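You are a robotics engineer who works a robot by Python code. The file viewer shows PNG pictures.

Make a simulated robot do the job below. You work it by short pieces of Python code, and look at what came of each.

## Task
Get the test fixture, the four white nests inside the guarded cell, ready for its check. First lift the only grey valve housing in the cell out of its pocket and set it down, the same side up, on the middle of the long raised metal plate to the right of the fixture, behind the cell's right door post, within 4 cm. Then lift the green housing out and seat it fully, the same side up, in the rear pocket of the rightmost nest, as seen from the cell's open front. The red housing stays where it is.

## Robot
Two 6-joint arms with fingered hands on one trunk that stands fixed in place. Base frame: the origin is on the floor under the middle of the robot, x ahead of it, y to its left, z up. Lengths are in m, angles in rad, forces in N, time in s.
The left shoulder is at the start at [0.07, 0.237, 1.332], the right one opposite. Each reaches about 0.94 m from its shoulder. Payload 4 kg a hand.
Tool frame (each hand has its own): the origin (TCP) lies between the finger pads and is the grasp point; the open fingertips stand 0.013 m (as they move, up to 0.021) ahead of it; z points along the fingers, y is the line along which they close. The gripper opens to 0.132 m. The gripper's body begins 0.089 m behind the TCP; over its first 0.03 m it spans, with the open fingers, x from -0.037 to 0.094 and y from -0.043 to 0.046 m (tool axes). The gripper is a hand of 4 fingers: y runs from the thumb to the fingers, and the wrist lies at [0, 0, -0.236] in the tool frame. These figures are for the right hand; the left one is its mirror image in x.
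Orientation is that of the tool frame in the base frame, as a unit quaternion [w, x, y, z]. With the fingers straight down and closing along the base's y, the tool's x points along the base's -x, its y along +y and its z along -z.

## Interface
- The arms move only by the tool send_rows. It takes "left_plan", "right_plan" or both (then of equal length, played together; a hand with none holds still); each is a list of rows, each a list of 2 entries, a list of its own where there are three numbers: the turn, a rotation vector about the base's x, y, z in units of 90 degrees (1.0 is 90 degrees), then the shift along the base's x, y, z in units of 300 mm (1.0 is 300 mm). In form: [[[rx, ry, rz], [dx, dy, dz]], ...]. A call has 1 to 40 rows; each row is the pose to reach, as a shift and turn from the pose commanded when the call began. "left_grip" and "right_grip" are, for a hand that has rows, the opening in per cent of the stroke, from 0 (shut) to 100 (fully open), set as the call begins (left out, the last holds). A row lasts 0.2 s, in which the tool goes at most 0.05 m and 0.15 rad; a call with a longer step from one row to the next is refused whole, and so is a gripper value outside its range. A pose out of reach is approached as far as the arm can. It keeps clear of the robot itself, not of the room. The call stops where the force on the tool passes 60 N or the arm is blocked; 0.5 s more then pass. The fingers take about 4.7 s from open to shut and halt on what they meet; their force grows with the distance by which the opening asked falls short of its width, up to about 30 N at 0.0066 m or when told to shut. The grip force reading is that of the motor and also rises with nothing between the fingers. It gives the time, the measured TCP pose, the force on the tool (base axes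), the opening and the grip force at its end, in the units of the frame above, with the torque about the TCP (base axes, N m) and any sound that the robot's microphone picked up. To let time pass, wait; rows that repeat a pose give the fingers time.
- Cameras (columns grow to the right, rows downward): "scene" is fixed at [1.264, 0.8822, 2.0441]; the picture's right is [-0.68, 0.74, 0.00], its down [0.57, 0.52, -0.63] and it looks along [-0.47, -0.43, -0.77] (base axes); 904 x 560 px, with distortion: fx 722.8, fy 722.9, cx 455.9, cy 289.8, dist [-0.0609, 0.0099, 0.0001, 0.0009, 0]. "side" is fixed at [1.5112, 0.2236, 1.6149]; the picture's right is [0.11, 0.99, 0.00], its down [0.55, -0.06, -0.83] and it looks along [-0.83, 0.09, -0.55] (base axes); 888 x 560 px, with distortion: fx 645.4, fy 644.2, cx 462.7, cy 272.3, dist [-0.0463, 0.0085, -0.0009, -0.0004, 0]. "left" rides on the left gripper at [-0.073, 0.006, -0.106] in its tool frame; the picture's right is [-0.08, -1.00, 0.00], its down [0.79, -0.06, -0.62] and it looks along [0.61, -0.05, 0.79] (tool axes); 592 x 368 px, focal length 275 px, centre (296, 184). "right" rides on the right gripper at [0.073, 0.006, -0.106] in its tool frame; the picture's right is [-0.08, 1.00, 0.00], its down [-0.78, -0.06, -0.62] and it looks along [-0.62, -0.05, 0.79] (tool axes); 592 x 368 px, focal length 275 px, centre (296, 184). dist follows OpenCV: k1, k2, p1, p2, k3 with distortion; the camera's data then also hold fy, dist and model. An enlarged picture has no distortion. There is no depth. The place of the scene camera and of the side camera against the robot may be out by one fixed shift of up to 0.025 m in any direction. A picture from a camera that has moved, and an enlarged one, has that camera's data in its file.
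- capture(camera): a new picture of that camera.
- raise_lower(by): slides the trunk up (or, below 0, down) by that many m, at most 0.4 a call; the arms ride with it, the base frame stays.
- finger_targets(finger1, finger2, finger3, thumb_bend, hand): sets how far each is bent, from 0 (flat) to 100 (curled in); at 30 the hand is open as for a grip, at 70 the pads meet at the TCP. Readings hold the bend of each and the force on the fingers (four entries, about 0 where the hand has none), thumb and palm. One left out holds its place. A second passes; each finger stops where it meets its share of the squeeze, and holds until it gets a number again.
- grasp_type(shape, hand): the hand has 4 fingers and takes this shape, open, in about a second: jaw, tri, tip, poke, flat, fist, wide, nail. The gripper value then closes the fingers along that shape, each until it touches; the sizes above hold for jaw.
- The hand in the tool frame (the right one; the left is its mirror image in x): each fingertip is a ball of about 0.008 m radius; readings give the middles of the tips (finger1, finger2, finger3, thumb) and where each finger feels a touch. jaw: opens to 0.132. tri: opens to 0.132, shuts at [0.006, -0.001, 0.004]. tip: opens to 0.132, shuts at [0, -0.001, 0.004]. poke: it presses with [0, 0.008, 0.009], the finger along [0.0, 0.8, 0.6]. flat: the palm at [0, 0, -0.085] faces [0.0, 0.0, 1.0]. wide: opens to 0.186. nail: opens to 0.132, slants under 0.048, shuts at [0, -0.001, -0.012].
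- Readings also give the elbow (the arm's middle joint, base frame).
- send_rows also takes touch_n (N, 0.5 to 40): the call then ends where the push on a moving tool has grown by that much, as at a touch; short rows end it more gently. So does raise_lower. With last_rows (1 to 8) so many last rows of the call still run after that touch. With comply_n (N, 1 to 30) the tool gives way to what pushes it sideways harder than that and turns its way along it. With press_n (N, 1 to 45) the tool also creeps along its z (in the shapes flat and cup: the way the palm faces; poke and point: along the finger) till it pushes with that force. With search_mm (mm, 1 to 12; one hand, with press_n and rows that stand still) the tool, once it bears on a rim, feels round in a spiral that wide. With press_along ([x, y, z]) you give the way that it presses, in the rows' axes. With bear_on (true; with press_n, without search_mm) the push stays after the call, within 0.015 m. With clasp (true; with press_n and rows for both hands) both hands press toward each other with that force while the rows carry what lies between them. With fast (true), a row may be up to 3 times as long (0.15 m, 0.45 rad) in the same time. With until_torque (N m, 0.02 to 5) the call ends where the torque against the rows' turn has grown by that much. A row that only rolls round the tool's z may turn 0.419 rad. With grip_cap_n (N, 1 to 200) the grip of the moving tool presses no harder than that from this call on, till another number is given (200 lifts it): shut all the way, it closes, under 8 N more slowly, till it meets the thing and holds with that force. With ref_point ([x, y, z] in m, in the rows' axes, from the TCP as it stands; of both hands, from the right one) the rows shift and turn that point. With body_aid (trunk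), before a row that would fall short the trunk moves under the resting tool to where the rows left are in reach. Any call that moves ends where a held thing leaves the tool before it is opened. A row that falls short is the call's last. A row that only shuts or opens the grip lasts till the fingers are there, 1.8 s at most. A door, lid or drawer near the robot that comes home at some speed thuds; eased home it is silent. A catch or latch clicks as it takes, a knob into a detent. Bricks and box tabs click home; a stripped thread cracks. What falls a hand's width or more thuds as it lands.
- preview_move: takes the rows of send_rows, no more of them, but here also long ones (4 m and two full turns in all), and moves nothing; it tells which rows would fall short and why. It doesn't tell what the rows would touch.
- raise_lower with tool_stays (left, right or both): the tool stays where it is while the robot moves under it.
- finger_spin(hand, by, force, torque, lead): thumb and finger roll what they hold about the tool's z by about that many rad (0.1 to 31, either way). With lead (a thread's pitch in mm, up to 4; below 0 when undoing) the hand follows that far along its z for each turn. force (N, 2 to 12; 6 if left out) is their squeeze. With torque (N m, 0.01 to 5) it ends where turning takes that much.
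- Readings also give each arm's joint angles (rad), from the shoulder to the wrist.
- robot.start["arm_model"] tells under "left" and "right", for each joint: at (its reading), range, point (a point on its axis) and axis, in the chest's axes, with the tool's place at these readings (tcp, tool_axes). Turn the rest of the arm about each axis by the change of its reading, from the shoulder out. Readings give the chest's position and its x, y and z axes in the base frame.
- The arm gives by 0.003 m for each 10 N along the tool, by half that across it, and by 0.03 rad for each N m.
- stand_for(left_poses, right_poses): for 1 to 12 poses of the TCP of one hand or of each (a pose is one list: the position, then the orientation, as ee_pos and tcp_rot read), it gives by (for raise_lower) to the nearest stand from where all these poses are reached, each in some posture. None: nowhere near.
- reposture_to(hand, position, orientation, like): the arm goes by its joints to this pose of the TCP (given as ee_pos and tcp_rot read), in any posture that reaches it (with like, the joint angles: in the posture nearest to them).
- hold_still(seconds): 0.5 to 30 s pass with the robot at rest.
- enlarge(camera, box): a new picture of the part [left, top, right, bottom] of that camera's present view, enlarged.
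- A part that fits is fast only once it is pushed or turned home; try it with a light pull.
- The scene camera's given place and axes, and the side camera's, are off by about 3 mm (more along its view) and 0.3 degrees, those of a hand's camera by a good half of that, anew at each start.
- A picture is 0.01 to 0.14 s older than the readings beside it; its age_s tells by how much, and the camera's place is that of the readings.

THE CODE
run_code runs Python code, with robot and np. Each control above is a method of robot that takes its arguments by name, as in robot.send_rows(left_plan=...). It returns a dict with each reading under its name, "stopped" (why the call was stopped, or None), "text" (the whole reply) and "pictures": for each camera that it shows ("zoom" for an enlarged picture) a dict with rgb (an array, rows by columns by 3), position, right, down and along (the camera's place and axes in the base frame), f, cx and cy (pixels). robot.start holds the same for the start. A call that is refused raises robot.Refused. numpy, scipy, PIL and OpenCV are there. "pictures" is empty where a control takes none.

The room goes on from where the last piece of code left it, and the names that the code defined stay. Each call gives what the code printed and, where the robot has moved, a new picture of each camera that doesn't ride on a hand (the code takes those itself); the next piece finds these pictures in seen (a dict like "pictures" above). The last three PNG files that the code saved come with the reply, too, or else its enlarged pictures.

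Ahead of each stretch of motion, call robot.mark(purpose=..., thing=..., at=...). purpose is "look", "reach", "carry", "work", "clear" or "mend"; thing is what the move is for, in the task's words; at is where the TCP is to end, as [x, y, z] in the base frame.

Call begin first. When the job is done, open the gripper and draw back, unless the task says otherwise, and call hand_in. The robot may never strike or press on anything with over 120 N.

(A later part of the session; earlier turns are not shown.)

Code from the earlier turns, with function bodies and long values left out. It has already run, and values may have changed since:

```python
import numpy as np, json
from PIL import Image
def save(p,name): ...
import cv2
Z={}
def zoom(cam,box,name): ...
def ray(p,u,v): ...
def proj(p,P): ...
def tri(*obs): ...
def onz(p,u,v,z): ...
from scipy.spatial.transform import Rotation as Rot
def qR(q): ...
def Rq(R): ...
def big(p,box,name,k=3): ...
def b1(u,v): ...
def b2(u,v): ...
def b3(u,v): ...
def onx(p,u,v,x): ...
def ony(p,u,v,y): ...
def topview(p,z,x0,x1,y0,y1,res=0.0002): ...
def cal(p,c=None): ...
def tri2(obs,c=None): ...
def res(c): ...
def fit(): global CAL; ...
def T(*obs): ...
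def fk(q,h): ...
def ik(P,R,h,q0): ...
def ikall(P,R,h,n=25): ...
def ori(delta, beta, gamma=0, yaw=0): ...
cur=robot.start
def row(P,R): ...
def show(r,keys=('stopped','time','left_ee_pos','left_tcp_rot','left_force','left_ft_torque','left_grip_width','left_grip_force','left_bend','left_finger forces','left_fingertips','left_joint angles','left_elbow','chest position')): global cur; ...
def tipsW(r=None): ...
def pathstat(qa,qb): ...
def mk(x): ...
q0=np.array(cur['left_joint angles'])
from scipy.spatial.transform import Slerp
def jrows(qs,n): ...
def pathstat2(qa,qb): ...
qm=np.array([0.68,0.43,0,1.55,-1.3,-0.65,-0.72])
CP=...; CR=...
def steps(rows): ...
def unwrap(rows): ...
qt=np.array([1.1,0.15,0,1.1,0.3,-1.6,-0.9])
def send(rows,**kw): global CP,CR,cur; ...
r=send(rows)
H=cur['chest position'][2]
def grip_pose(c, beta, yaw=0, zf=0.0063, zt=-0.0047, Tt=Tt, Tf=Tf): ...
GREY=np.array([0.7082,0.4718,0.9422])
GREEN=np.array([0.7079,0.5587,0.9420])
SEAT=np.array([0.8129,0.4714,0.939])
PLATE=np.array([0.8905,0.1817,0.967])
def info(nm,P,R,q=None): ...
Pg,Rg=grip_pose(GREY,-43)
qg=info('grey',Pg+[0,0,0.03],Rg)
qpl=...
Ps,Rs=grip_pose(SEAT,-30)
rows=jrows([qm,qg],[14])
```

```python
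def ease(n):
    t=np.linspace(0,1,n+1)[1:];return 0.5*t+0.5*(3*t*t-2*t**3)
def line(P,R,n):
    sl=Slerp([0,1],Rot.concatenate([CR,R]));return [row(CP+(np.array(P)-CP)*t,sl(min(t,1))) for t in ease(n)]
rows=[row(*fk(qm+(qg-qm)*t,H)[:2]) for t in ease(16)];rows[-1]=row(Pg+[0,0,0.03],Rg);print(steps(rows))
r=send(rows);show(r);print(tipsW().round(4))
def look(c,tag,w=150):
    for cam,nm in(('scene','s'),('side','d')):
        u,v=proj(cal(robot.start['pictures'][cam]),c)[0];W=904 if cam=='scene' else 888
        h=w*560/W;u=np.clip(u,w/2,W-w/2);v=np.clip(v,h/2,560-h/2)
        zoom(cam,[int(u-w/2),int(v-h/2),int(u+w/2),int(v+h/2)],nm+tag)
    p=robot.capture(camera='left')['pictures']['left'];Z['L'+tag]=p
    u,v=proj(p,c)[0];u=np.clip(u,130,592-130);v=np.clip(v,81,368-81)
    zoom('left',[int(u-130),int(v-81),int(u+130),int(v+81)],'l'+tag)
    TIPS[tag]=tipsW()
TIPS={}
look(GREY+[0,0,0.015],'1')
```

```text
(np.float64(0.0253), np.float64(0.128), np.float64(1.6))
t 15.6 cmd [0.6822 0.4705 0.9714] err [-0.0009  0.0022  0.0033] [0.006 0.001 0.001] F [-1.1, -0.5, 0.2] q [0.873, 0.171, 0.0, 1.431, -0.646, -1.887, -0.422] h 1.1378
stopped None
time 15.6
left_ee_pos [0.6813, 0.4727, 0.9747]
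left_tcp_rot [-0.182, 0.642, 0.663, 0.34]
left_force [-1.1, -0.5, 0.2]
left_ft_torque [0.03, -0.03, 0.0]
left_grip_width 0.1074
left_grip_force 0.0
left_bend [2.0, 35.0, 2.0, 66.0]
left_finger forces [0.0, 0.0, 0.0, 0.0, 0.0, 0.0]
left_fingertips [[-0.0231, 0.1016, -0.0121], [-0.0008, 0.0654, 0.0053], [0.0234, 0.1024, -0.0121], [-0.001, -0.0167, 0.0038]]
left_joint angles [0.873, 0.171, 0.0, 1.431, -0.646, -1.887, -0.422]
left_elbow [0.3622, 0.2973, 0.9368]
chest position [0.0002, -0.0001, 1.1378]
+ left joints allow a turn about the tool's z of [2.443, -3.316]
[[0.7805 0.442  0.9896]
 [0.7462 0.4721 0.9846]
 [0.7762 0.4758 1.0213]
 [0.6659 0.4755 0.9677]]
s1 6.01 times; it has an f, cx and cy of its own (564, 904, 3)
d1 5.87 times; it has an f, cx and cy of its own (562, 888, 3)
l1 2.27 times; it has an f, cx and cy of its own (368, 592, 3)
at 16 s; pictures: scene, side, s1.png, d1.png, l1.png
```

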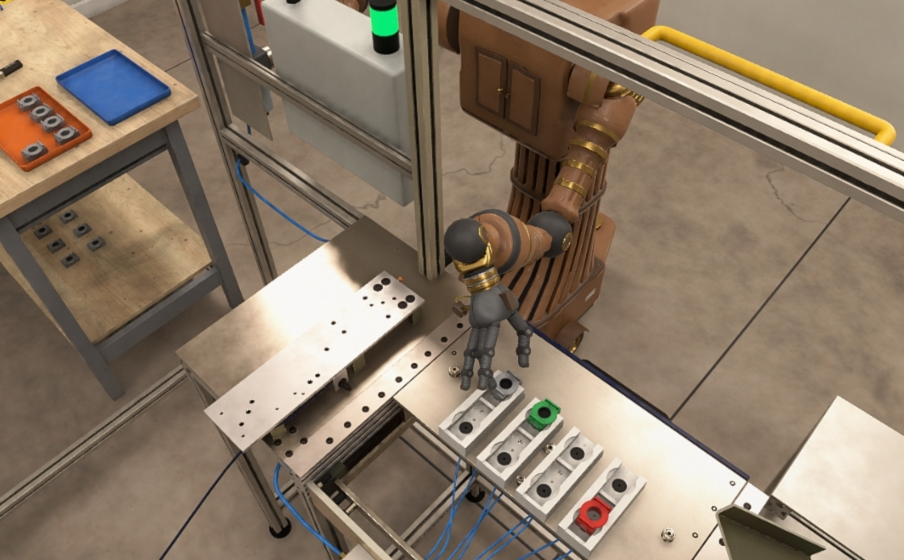

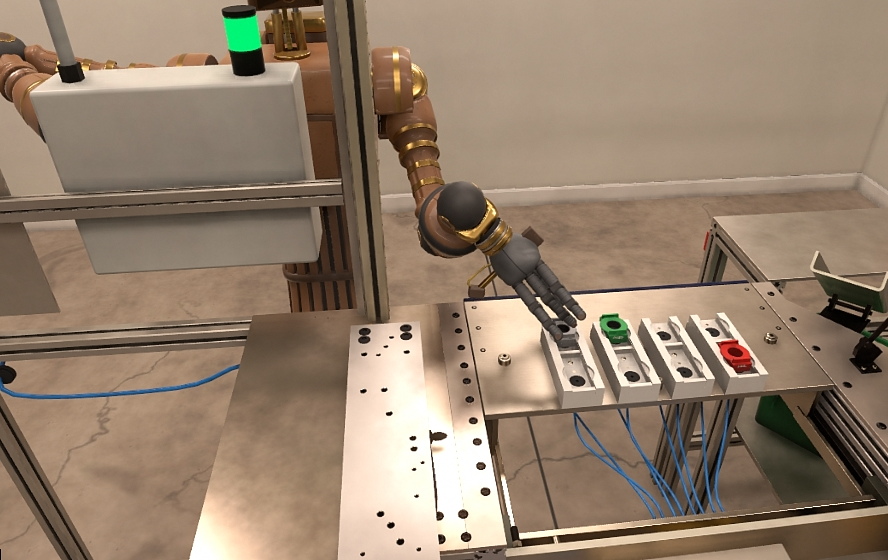

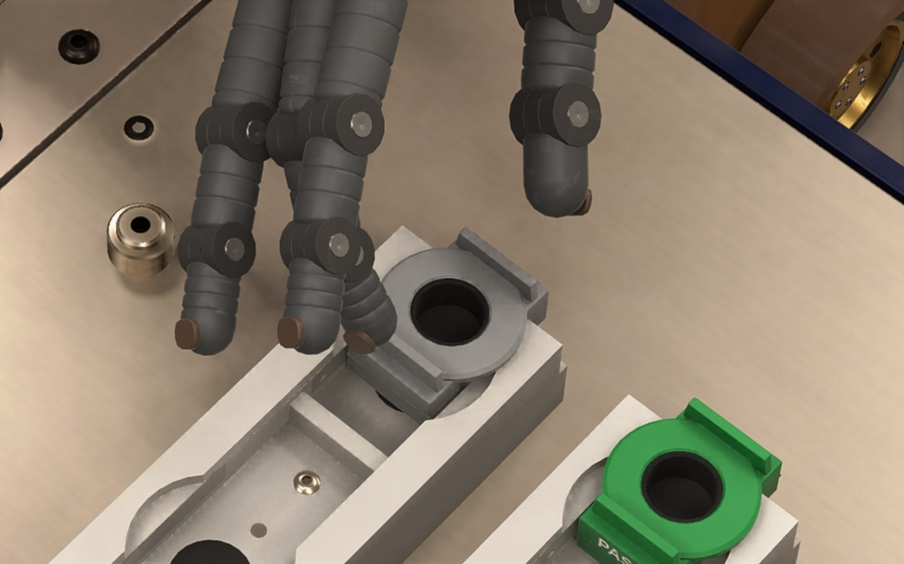

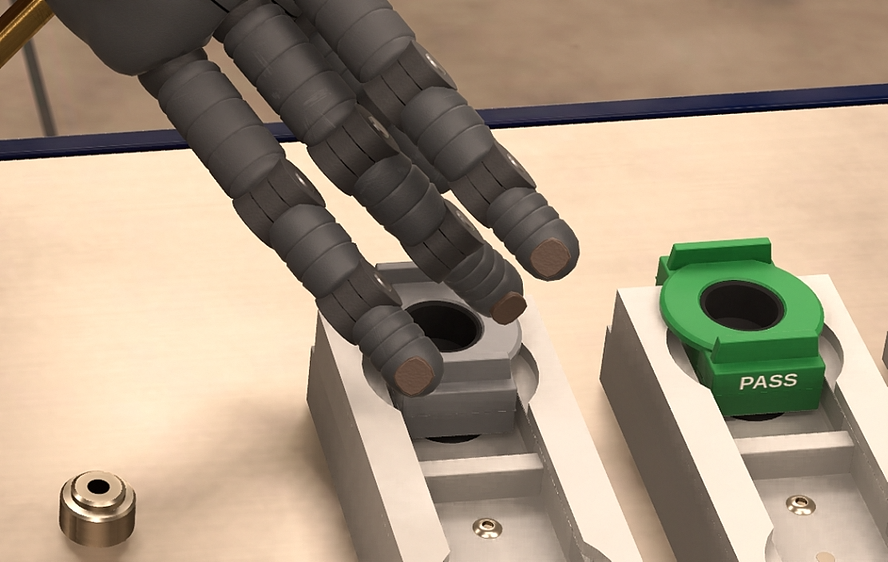

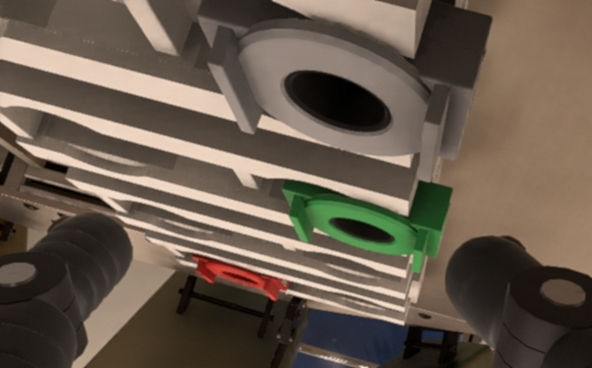

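```python
RAD=[0.0082,0.0082,0.0082,0.0095]
def hmodel(c,R=None):
    R=R or Rot.identity();L=[]
    a=np.linspace(0,2*np.pi,48)
    L.append(np.c_[0.0118*np.cos(a),0.0118*np.sin(a),0*a])
    L.append(np.c_[0.0228*np.cos(a),0.0228*np.sin(a),0*a-0.001])
    for sx in(-1,1):
        L.append(np.array([[sx*0.0226,-0.0139,0.006],[sx*0.0226,0.0139,0.006]]))
        L.append(np.array([[sx*0.027,-0.0157,-0.0017],[sx*0.027,0.0157,-0.0017],[sx*0.027,0.0157,-0.017],[sx*0.027,-0.0157,-0.017],[sx*0.027,-0.0157,-0.0017]]))
    return [R.apply(l)+c for l in L]
def overlay(name,tips=None,lines=(),k=1.5,out=None):
    p=cal(Z[name]);im=cv2.resize(p['rgb'],None,fx=k,fy=k,interpolation=cv2.INTER_CUBIC)
    f=lambda X:np.round(((proj(p,X)+0.5)*k-0.5)*16).astype(np.int32)
    if tips is not None:
        for t,rd in zip(tips,RAD):
            d=t-p['position'];d=d/np.linalg.norm(d);e1=np.cross(d,[0,0,1]);e1/=np.linalg.norm(e1);e2=np.cross(d,e1);a=np.linspace(0,2*np.pi,40)
            cv2.polylines(im,[f(t+rd*(np.outer(np.cos(a),e1)+np.outer(np.sin(a),e2)))],False,(255,255,0),1,cv2.LINE_AA,4)
    for l in lines: cv2.polylines(im,[f(l)],False,(0,255,255),1,cv2.LINE_AA,4)
    if name[0] in 'lL': im=im[::-1,::-1]
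    Image.fromarray(im).save(out or 'o'+name+'.png')
for n in('s1','d1','l1'): overlay(n,TIPS['1'],hmodel(GREY)+hmodel(GREEN),k=2 if n[0]=='l' else 1.5)
print(Z['l1']['position'],np.array(cur['left_ee_pos'])+qR(cur['left_tcp_rot']).apply([-0.073,0.006,-0.106]))
```

```text
[0.674  0.3465 0.9989] [0.67448057 0.34675733 1.00102372]
at 16 s; pictures: os1.png, od1.png, ol1.png
```

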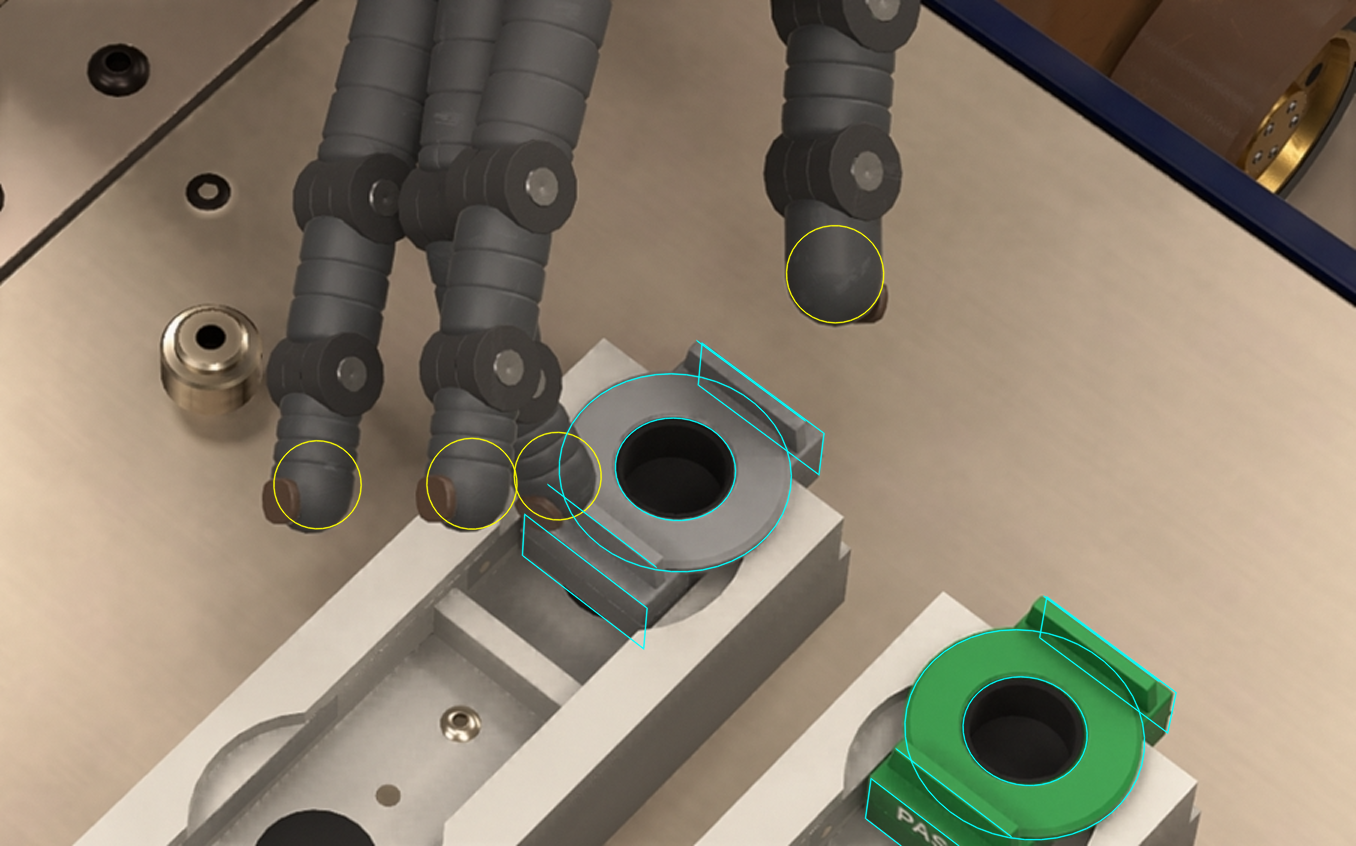

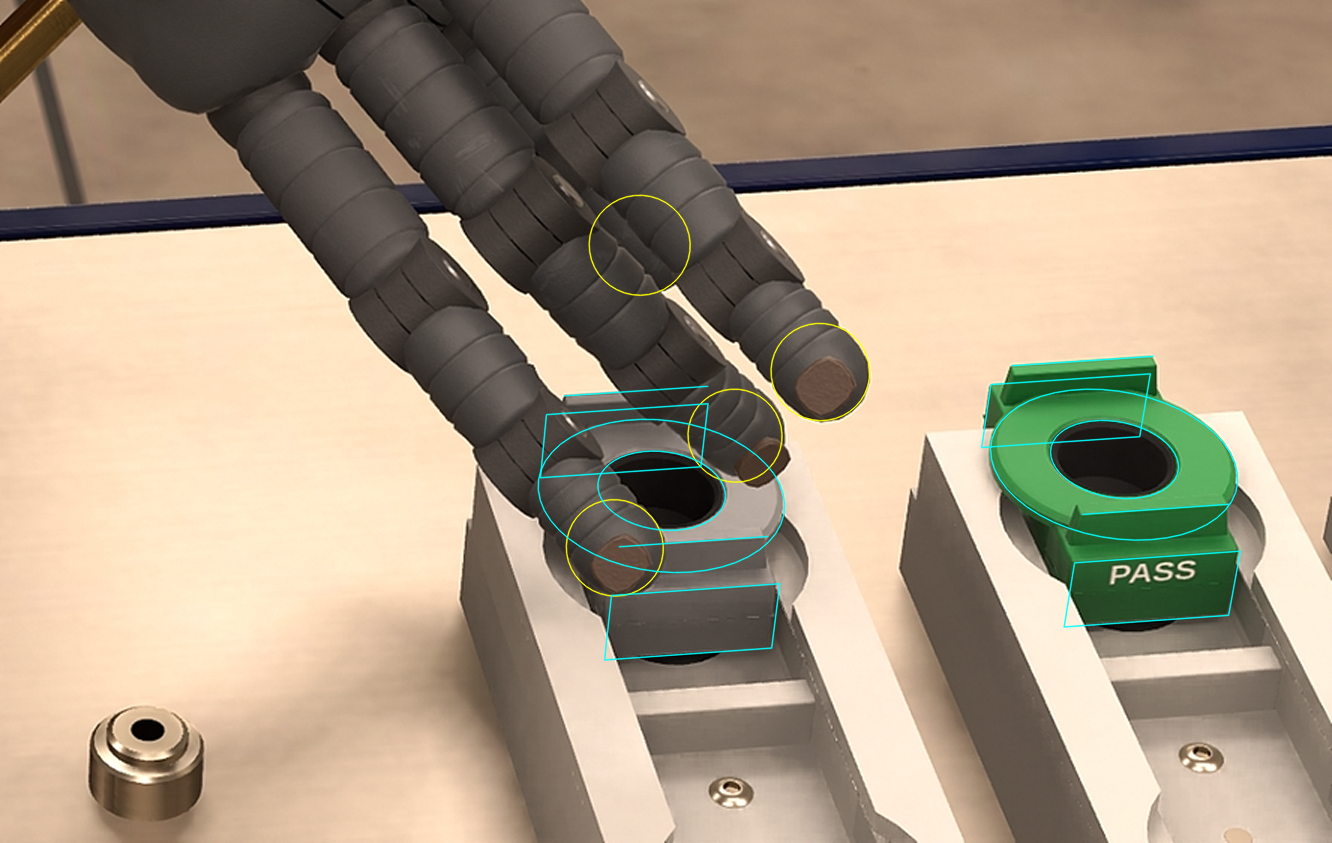

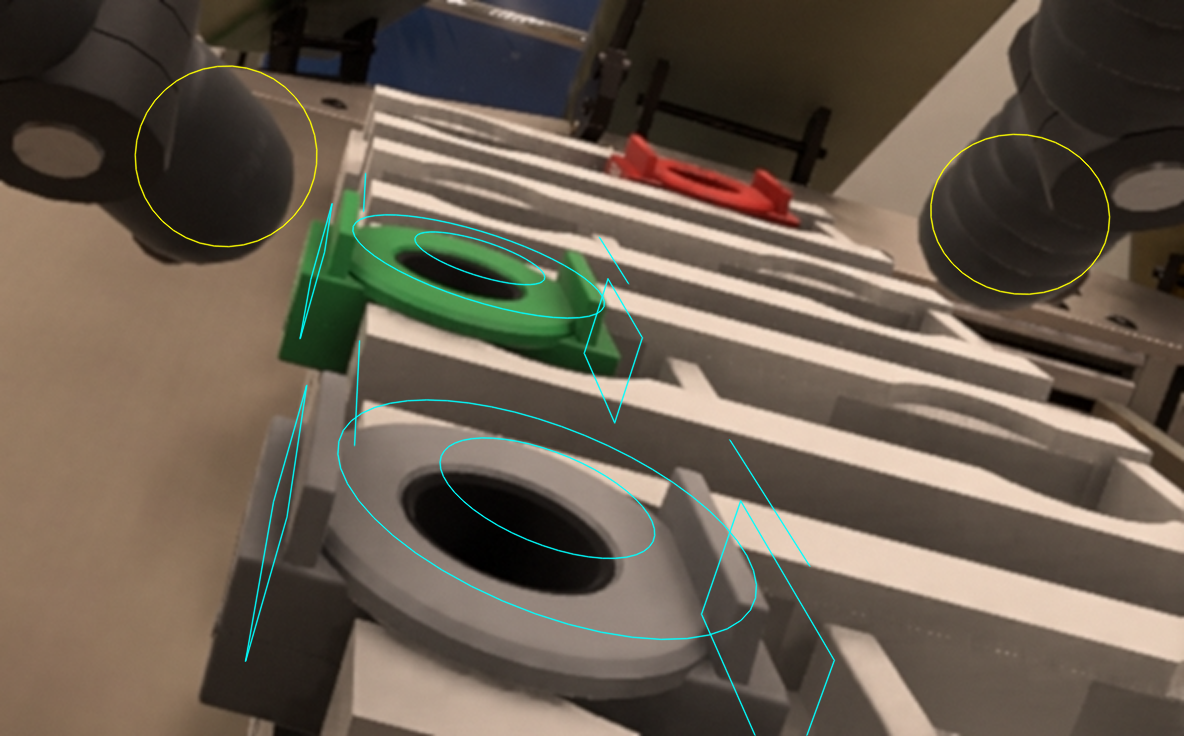

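```python
rows=line(Pg+[0,-0.0005,0.0005],Rg,6);rows+=[rows[-1]]
r=send(rows,touch_n=5,grip_cap_n=8);print(tipsW().round(4),r['left_finger forces'])
look(GREY,'2')
for n in('s2','d2','l2'): overlay(n,TIPS['2'],hmodel(GREY) if n[0]!='l' else [],k=2 if n[0]=='l' else 1.5)
```

```text
t 17.2 cmd [0.6822 0.47   0.9419] err [-0.0005  0.0015  0.0014] [0.006 0.001 0.001] F [-0.2, 0.3, 0.2] q [0.822, 0.166, 0.0, 1.426, -0.637, -1.848, -0.38] h 1.1378
[[0.7809 0.4408 0.9582]
 [0.7466 0.4709 0.9532]
 [0.7766 0.4746 0.9899]
 [0.6663 0.4743 0.9363]] [0.0, 0.0, 0.0, 0.1, 0.0, 0.1]
s2 6.01 times; it has an f, cx and cy of its own (564, 904, 3)
d2 5.88 times; it has an f, cx and cy of its own (562, 888, 3)
l2 2.27 times; it has an f, cx and cy of its own (368, 592, 3)
at 17 s; pictures: scene, side, os2.png, od2.png, ol2.png
```

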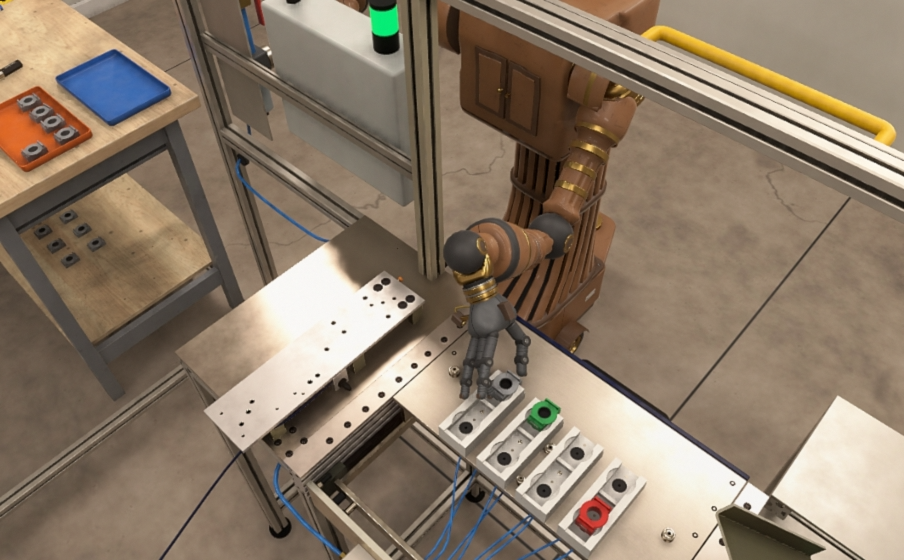

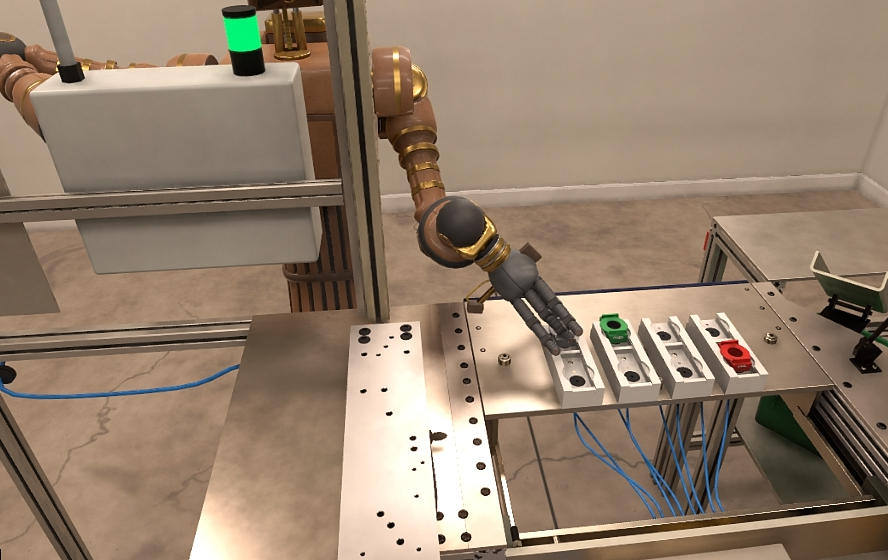

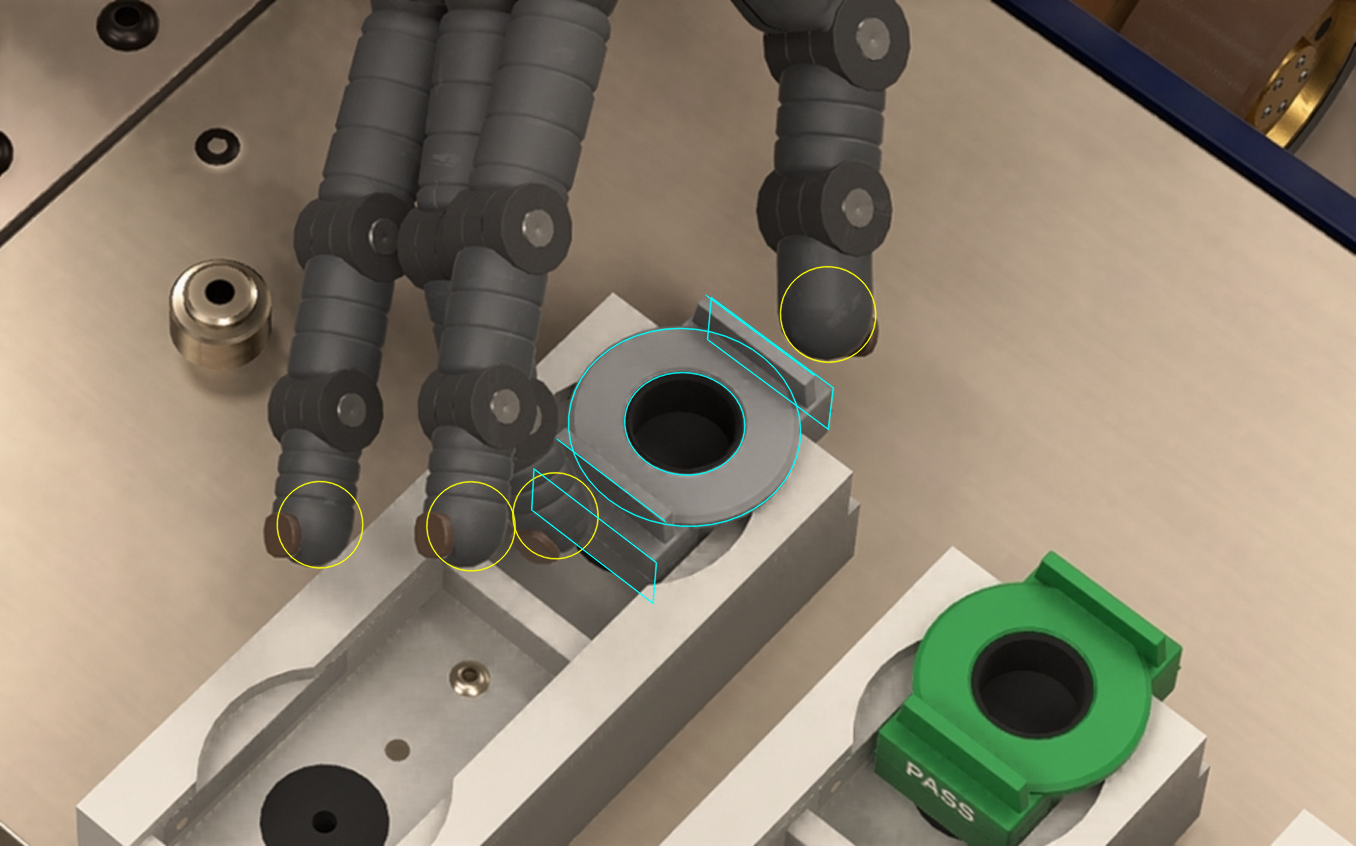

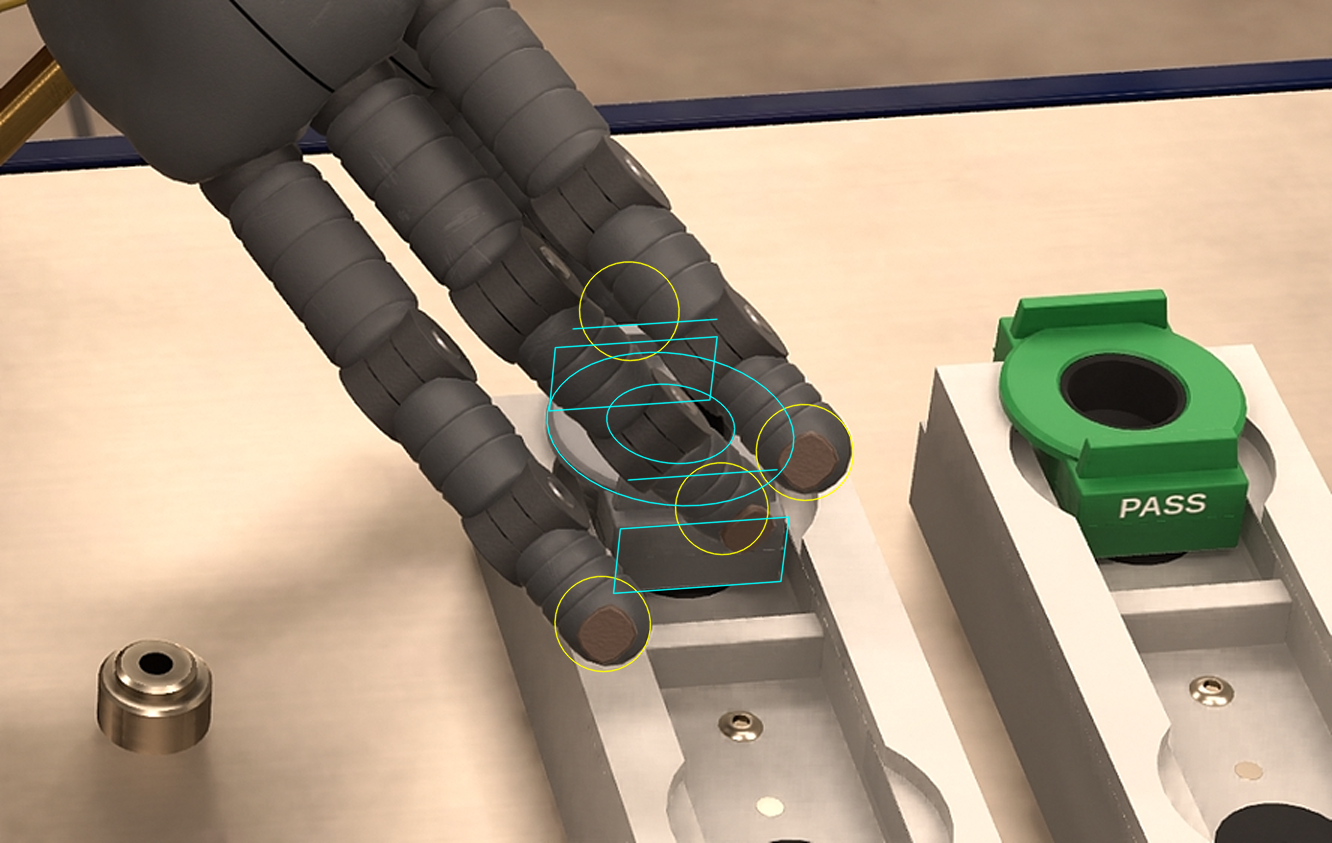

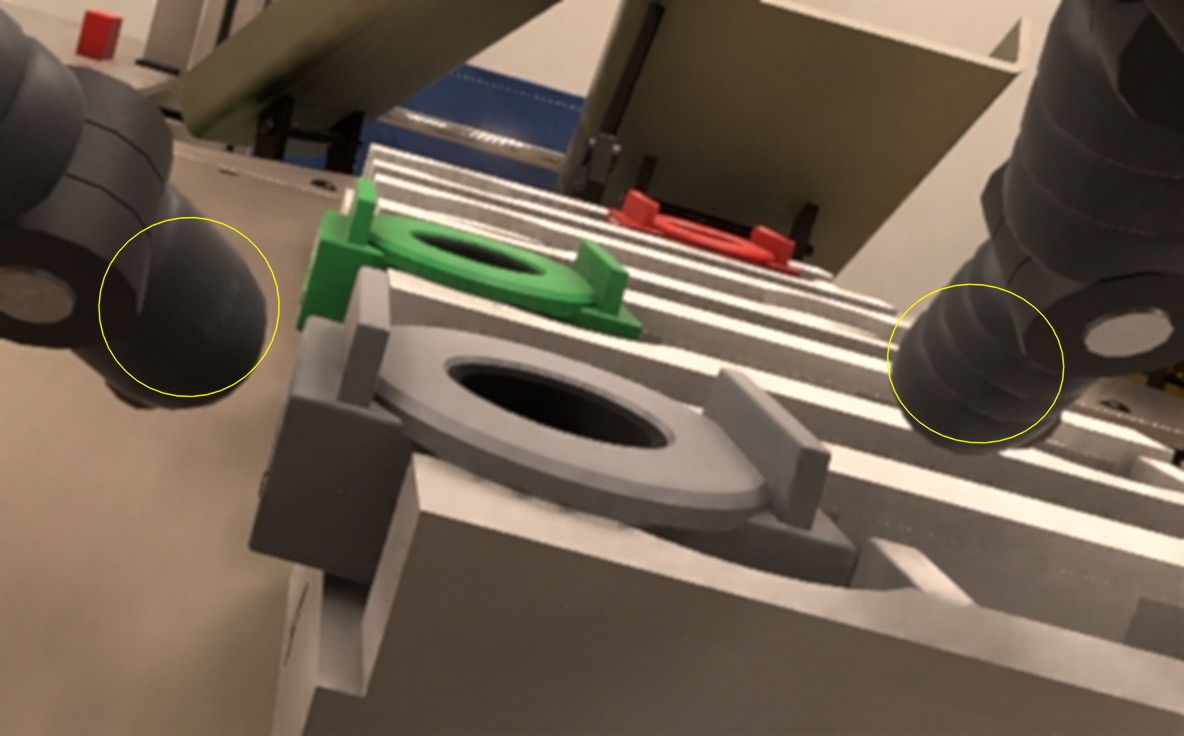

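```python
rows=line(CP+[0,-0.0003,-0.0027],Rg,2);rows+=[rows[-1]]
r=send(rows);print(tipsW().round(4))
r=robot.finger_targets(finger2=46,thumb_bend=71,hand='left');show(r);print(tipsW().round(4))
look(GREY,'3')
for n in('s3','d3','l3'): overlay(n,TIPS['3'],hmodel(GREY) if n[0]!='l' else [],k=2 if n[0]=='l' else 1.2)
```

```text
t 17.9 cmd [0.6822 0.4697 0.9392] err [-0.0016  0.0013  0.0015] [ 0.004  0.    -0.001] F [-0.1, 0.7, 0.1] q [0.815, 0.166, 0.0, 1.429, -0.637, -1.847, -0.377] h 1.1378
[[0.7797 0.4402 0.9557]
 [0.7455 0.4703 0.9507]
 [0.7754 0.474  0.9873]
 [0.6652 0.4738 0.9337]]
stopped None
time 19.1
left_ee_pos [0.6806, 0.4712, 0.9409]
left_tcp_rot [-0.181, 0.643, 0.663, 0.34]
left_force [0.5, -0.5, -0.2]
left_ft_torque [-0.01, 0.02, 0.01]
left_grip_width 0.0989
left_grip_force 1.2
left_bend [2.0, 40.0, 2.0, 71.0]
left_finger forces [0.0, 1.2, 0.0, 0.1, 1.3, 0.1]
left_fingertips [[-0.0231, 0.1016, -0.0121], [-0.0003, 0.0564, 0.0056], [0.0234, 0.1024, -0.0121], [0.0004, -0.0081, 0.0027]]
left_joint angles [0.815, 0.166, 0.0, 1.429, -0.637, -1.847, -0.377]
left_elbow [0.3479, 0.2945, 0.9174]
chest position [0.0002, 0.0001, 1.1378]
+ left_mean force [0.05, -0.04, 0.04]
+ left_touch [None, [-0.0006, 0.0515, 0.0086], None, [-0.0007, 0.0007, 0.0052]]
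+ right_mean force [0.07, -0.27, -0.14]
[[0.7797 0.4404 0.9559]
 [0.7367 0.4716 0.949 ]
 [0.7754 0.4742 0.9875]
 [0.6732 0.4738 0.9375]]
s3 6.01 times; it has an f, cx and cy of its own (564, 904, 3)
d3 5.88 times; it has an f, cx and cy of its own (562, 888, 3)
l3 2.27 times; it has an f, cx and cy of its own (368, 592, 3)
at 19 s; pictures: scene, side, os3.png, od3.png, ol3.png
```

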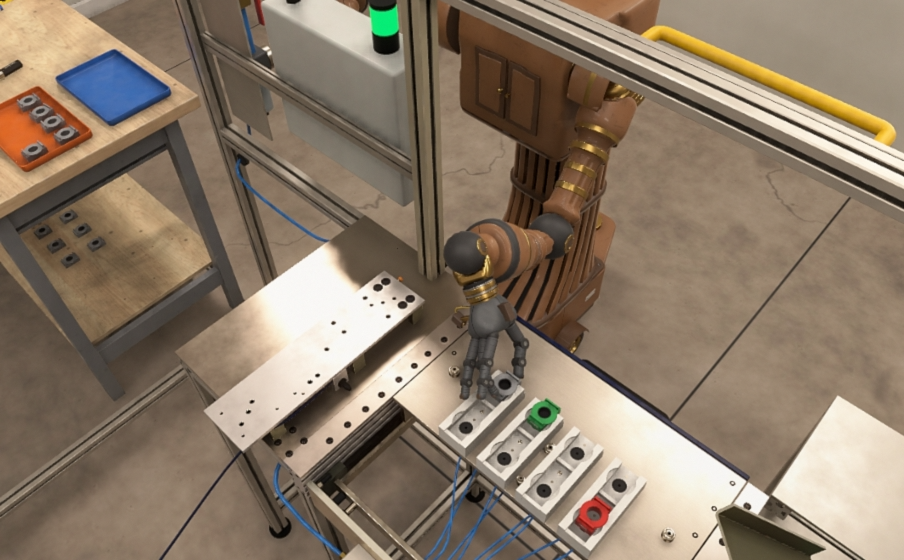

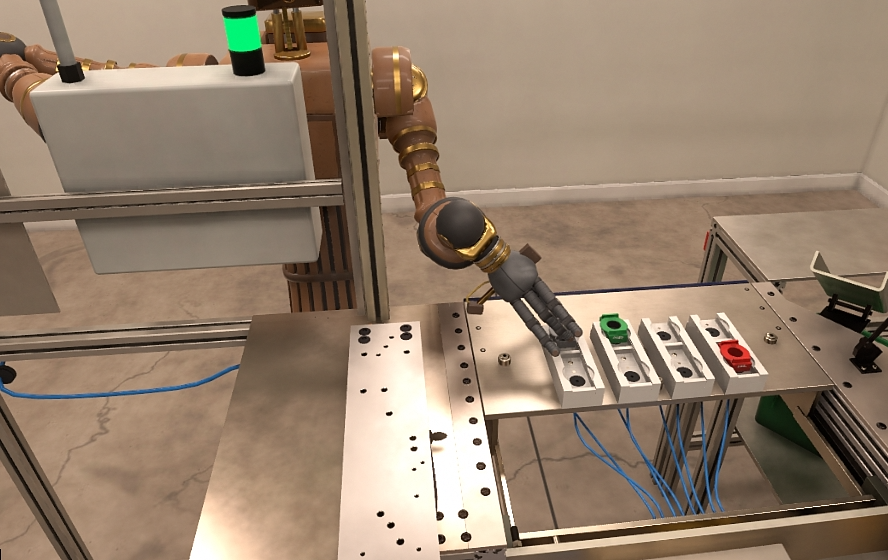

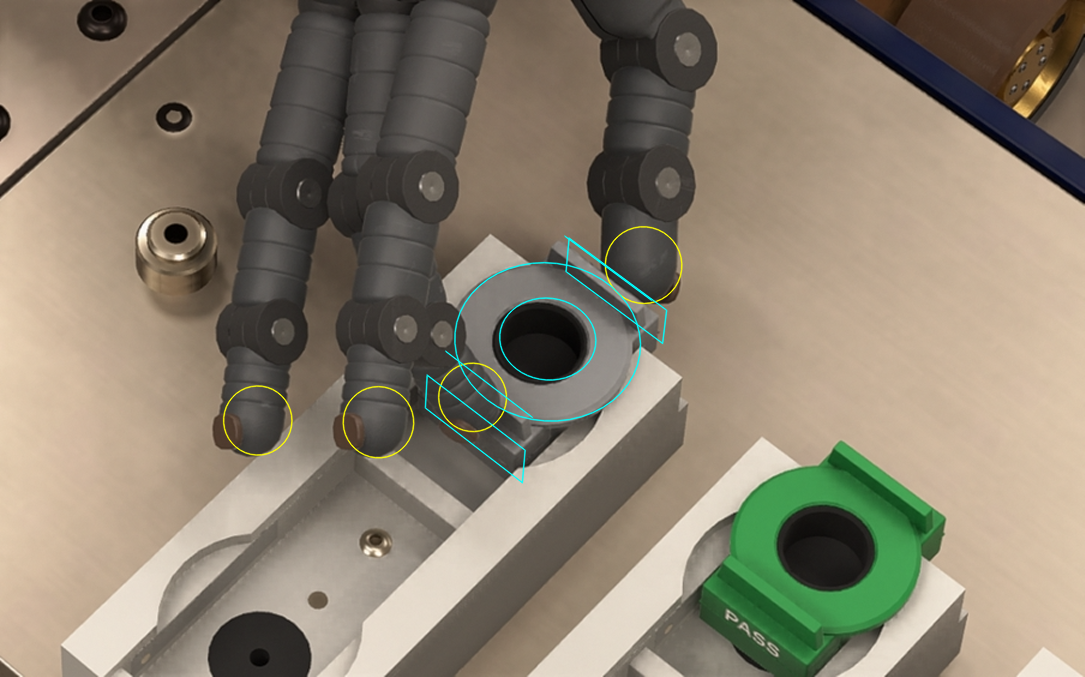

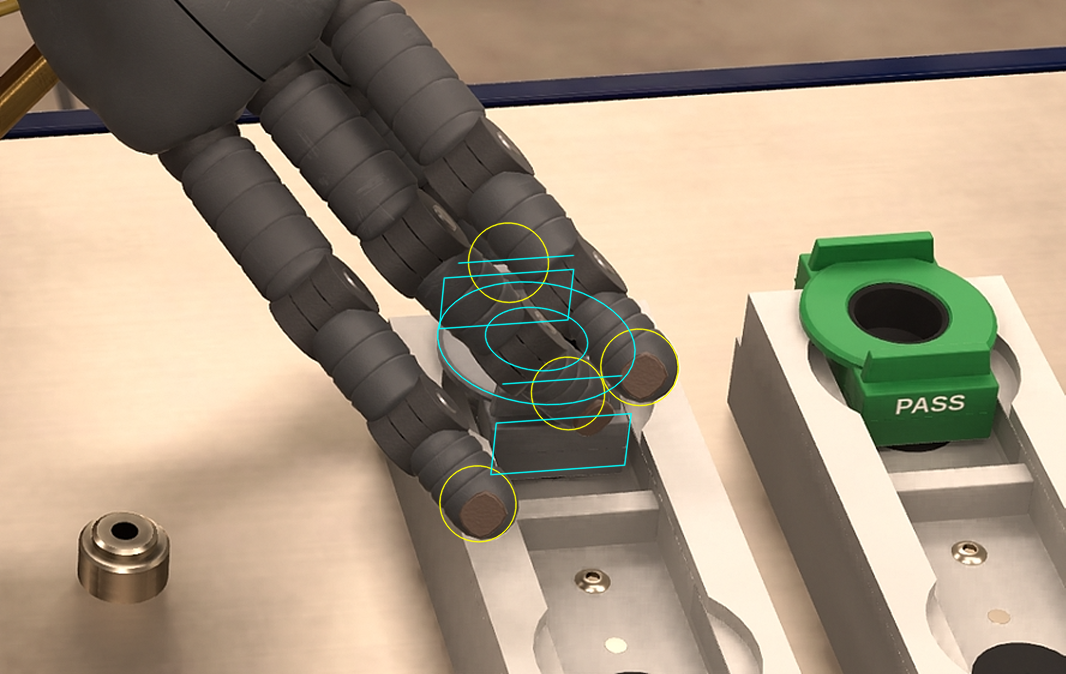

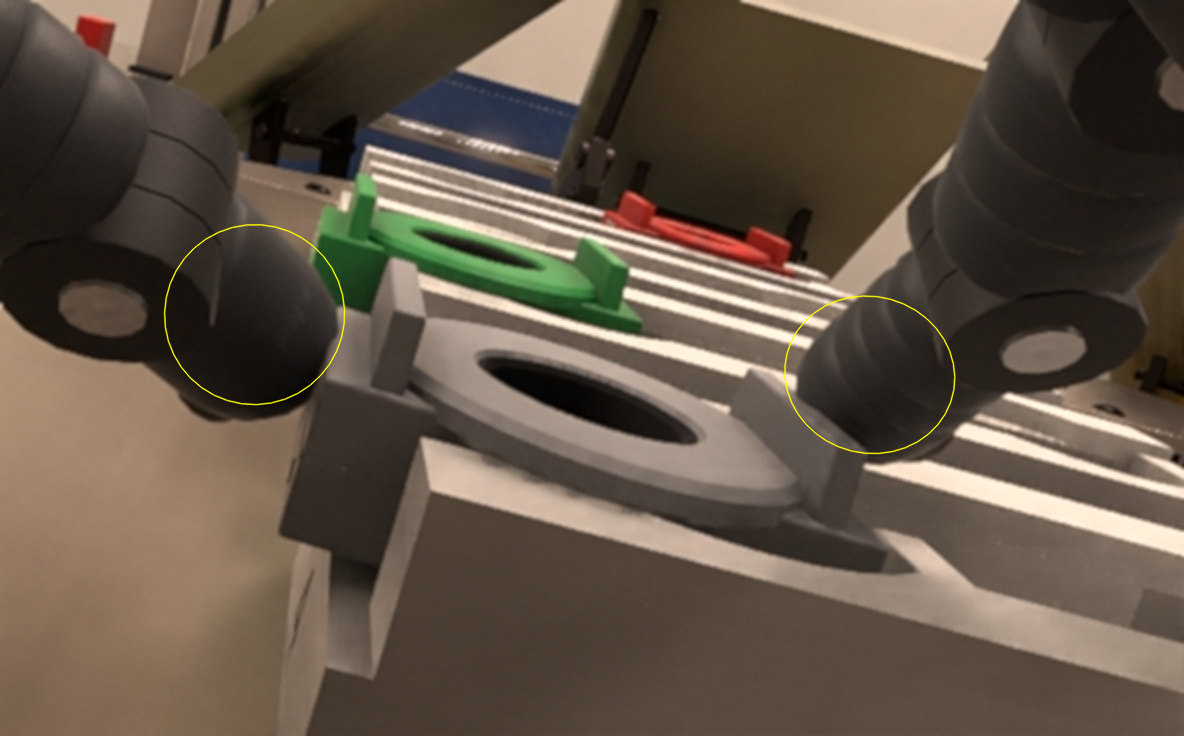

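```python
r=robot.hold_still(seconds=0.5);show(r,('left_ee_pos','left_grip_force','left_bend','left_finger forces','left_fingertips'));print(tipsW().round(4))
look(GREY,'4')
for n in('s4','d4','l4'): overlay(n,TIPS['4'],hmodel(GREY) if n[0]!='l' else [],k=2 if n[0]=='l' else 1)
```

```text
left_ee_pos [0.6806, 0.4712, 0.9408]
left_grip_force 1.4
left_bend [2.0, 40.0, 2.0, 71.0]
left_finger forces [0.1, 1.4, 0.1, 0.0, 1.4, 0.0]
left_fingertips [[-0.0231, 0.1016, -0.0121], [-0.0003, 0.0564, 0.0056], [0.0234, 0.1024, -0.0121], [0.0004, -0.0081, 0.0027]]
+ left_mean force [-0.52, -0.23, 0.03]
+ left_touch [None, [-0.001, 0.0515, 0.0069], None, [-0.0007, 0.0004, 0.0052]]
+ right_mean force [0.3, 0.45, -0.11]
[[0.7797 0.4404 0.9558]
 [0.7367 0.4716 0.9489]
 [0.7754 0.4742 0.9874]
 [0.6732 0.4738 0.9374]]
s4 6.01 times; it has an f, cx and cy of its own (564, 904, 3)
d4 5.88 times; it has an f, cx and cy of its own (562, 888, 3)
l4 2.27 times; it has an f, cx and cy of its own (368, 592, 3)
at 20 s; pictures: scene, side, os4.png, od4.png, ol4.png
```

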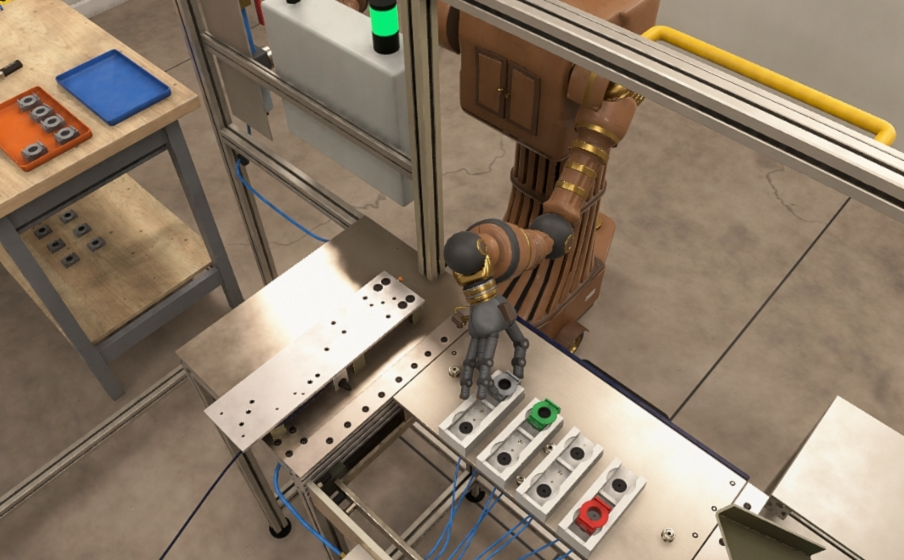

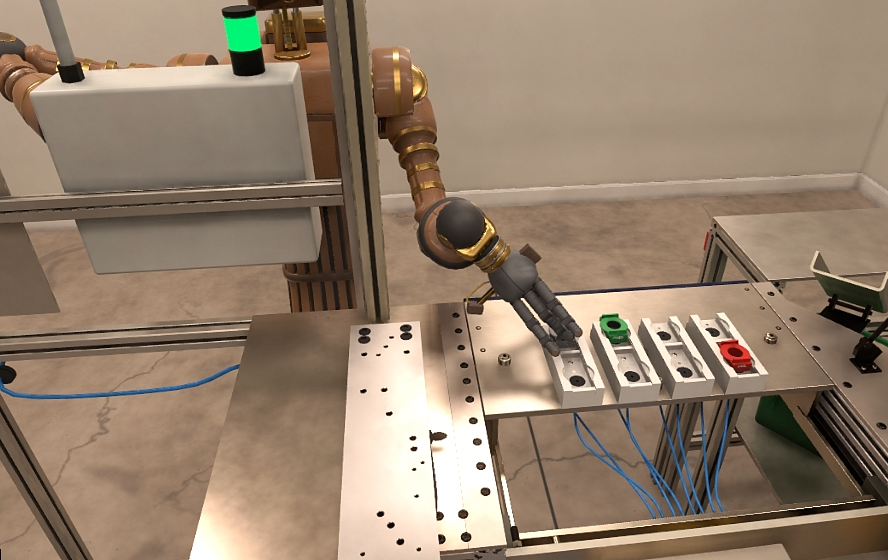

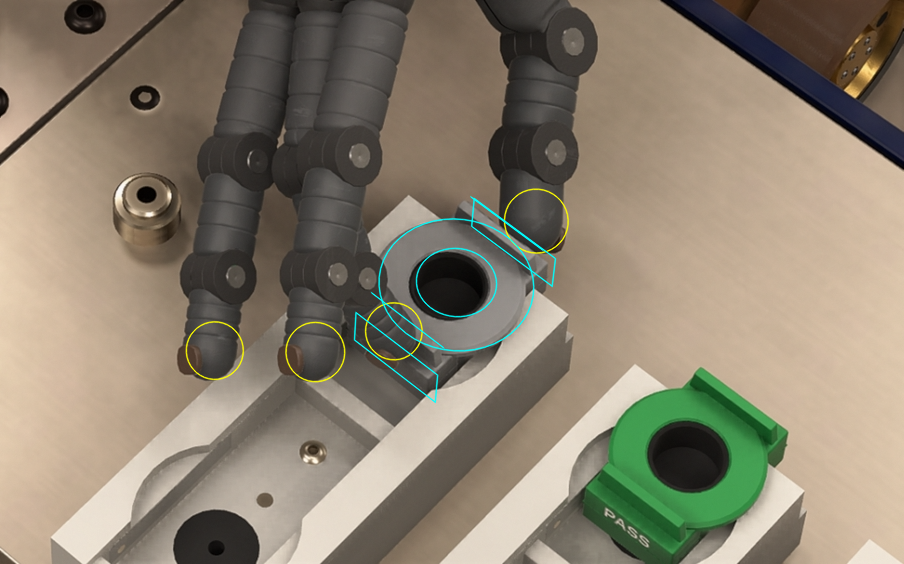

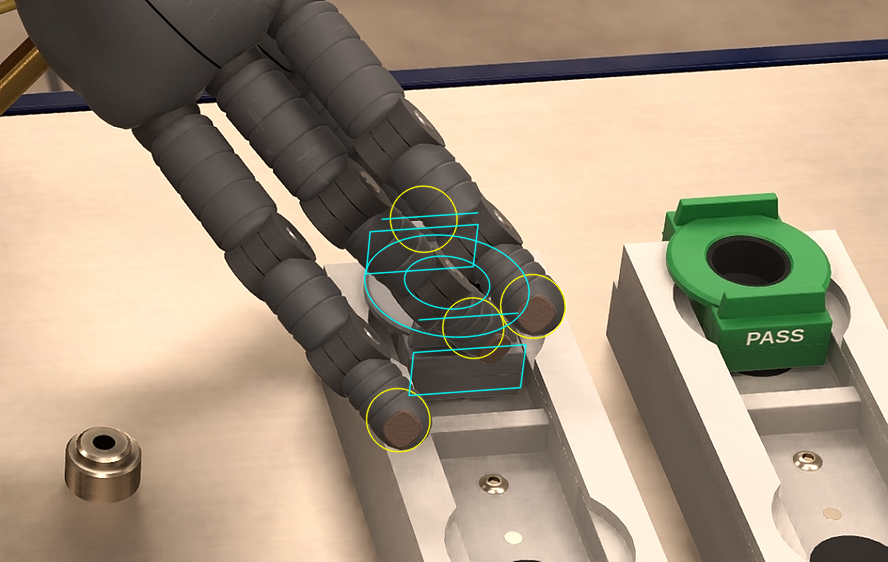

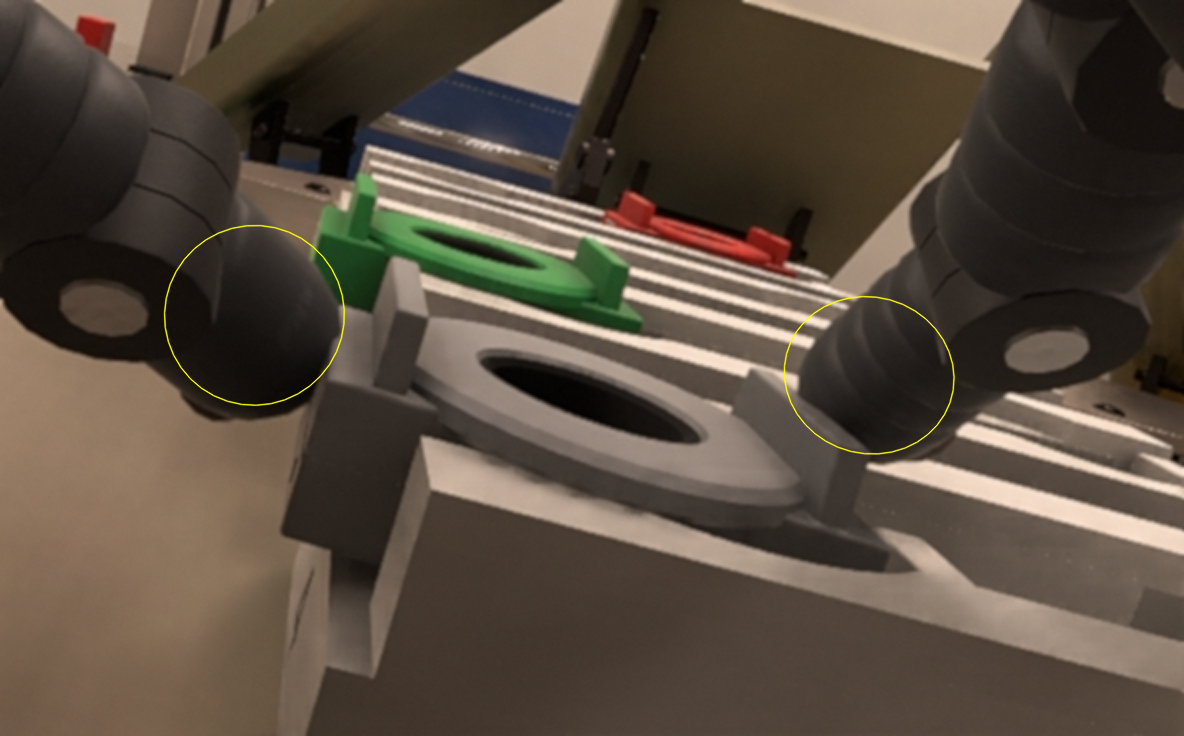

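```python
robot.mark(purpose='carry',thing='grey valve housing',at=[0.894,0.207,0.966])
KEYS=('left_ee_pos','left_grip_force','left_bend','left_finger forces','left_fingertips')
rows=[row(CP+[0,0,dz],CR) for dz in(0.0005,0.002,0.004,0.007)]
r=send(rows,grip_cap_n=20);show(r,KEYS);print(tipsW().round(4))
look(GREY+[0.002,0,0.006],'5')
for n in('s5','d5','l5'): overlay(n,TIPS['5'],hmodel(GREY+[0.0025,0,0.006]) if n[0]!='l' else [],k=2 if n[0]=='l' else 1)
```

```text
t 20.9 cmd [0.6822 0.4697 0.9462] err [-0.0003  0.0014  0.0013] [ 0.004  0.    -0.001] F [0.5, -0.4, -0.2] q [0.829, 0.168, 0.0, 1.429, -0.637, -1.855, -0.387] h 1.1378
left_ee_pos [0.6819, 0.4711, 0.9475]
left_grip_force 1.4
left_bend [2.0, 40.0, 2.0, 70.0]
left_finger forces [0.1, 1.2, 0.0, 0.1, 1.3, 0.0]
left_fingertips [[-0.0231, 0.1016, -0.0121], [-0.0003, 0.0564, 0.0056], [0.0234, 0.1024, -0.0121], [0.0004, -0.0081, 0.0027]]
+ left_touch [None, [-0.001, 0.0506, 0.0071], None, [-0.0003, -0.001, 0.005]]
+ left joints allow a turn about the tool's z of [2.618, -3.316]
[[0.781  0.4403 0.9625]
 [0.738  0.4715 0.9556]
 [0.7767 0.4741 0.9941]
 [0.6745 0.4737 0.9441]]
s5 6.01 times; it has an f, cx and cy of its own (564, 904, 3)
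d5 5.87 times; it has an f, cx and cy of its own (562, 888, 3)
l5 2.27 times; it has an f, cx and cy of its own (368, 592, 3)
at 21 s; pictures: scene, side, os5.png, od5.png, ol5.png
```

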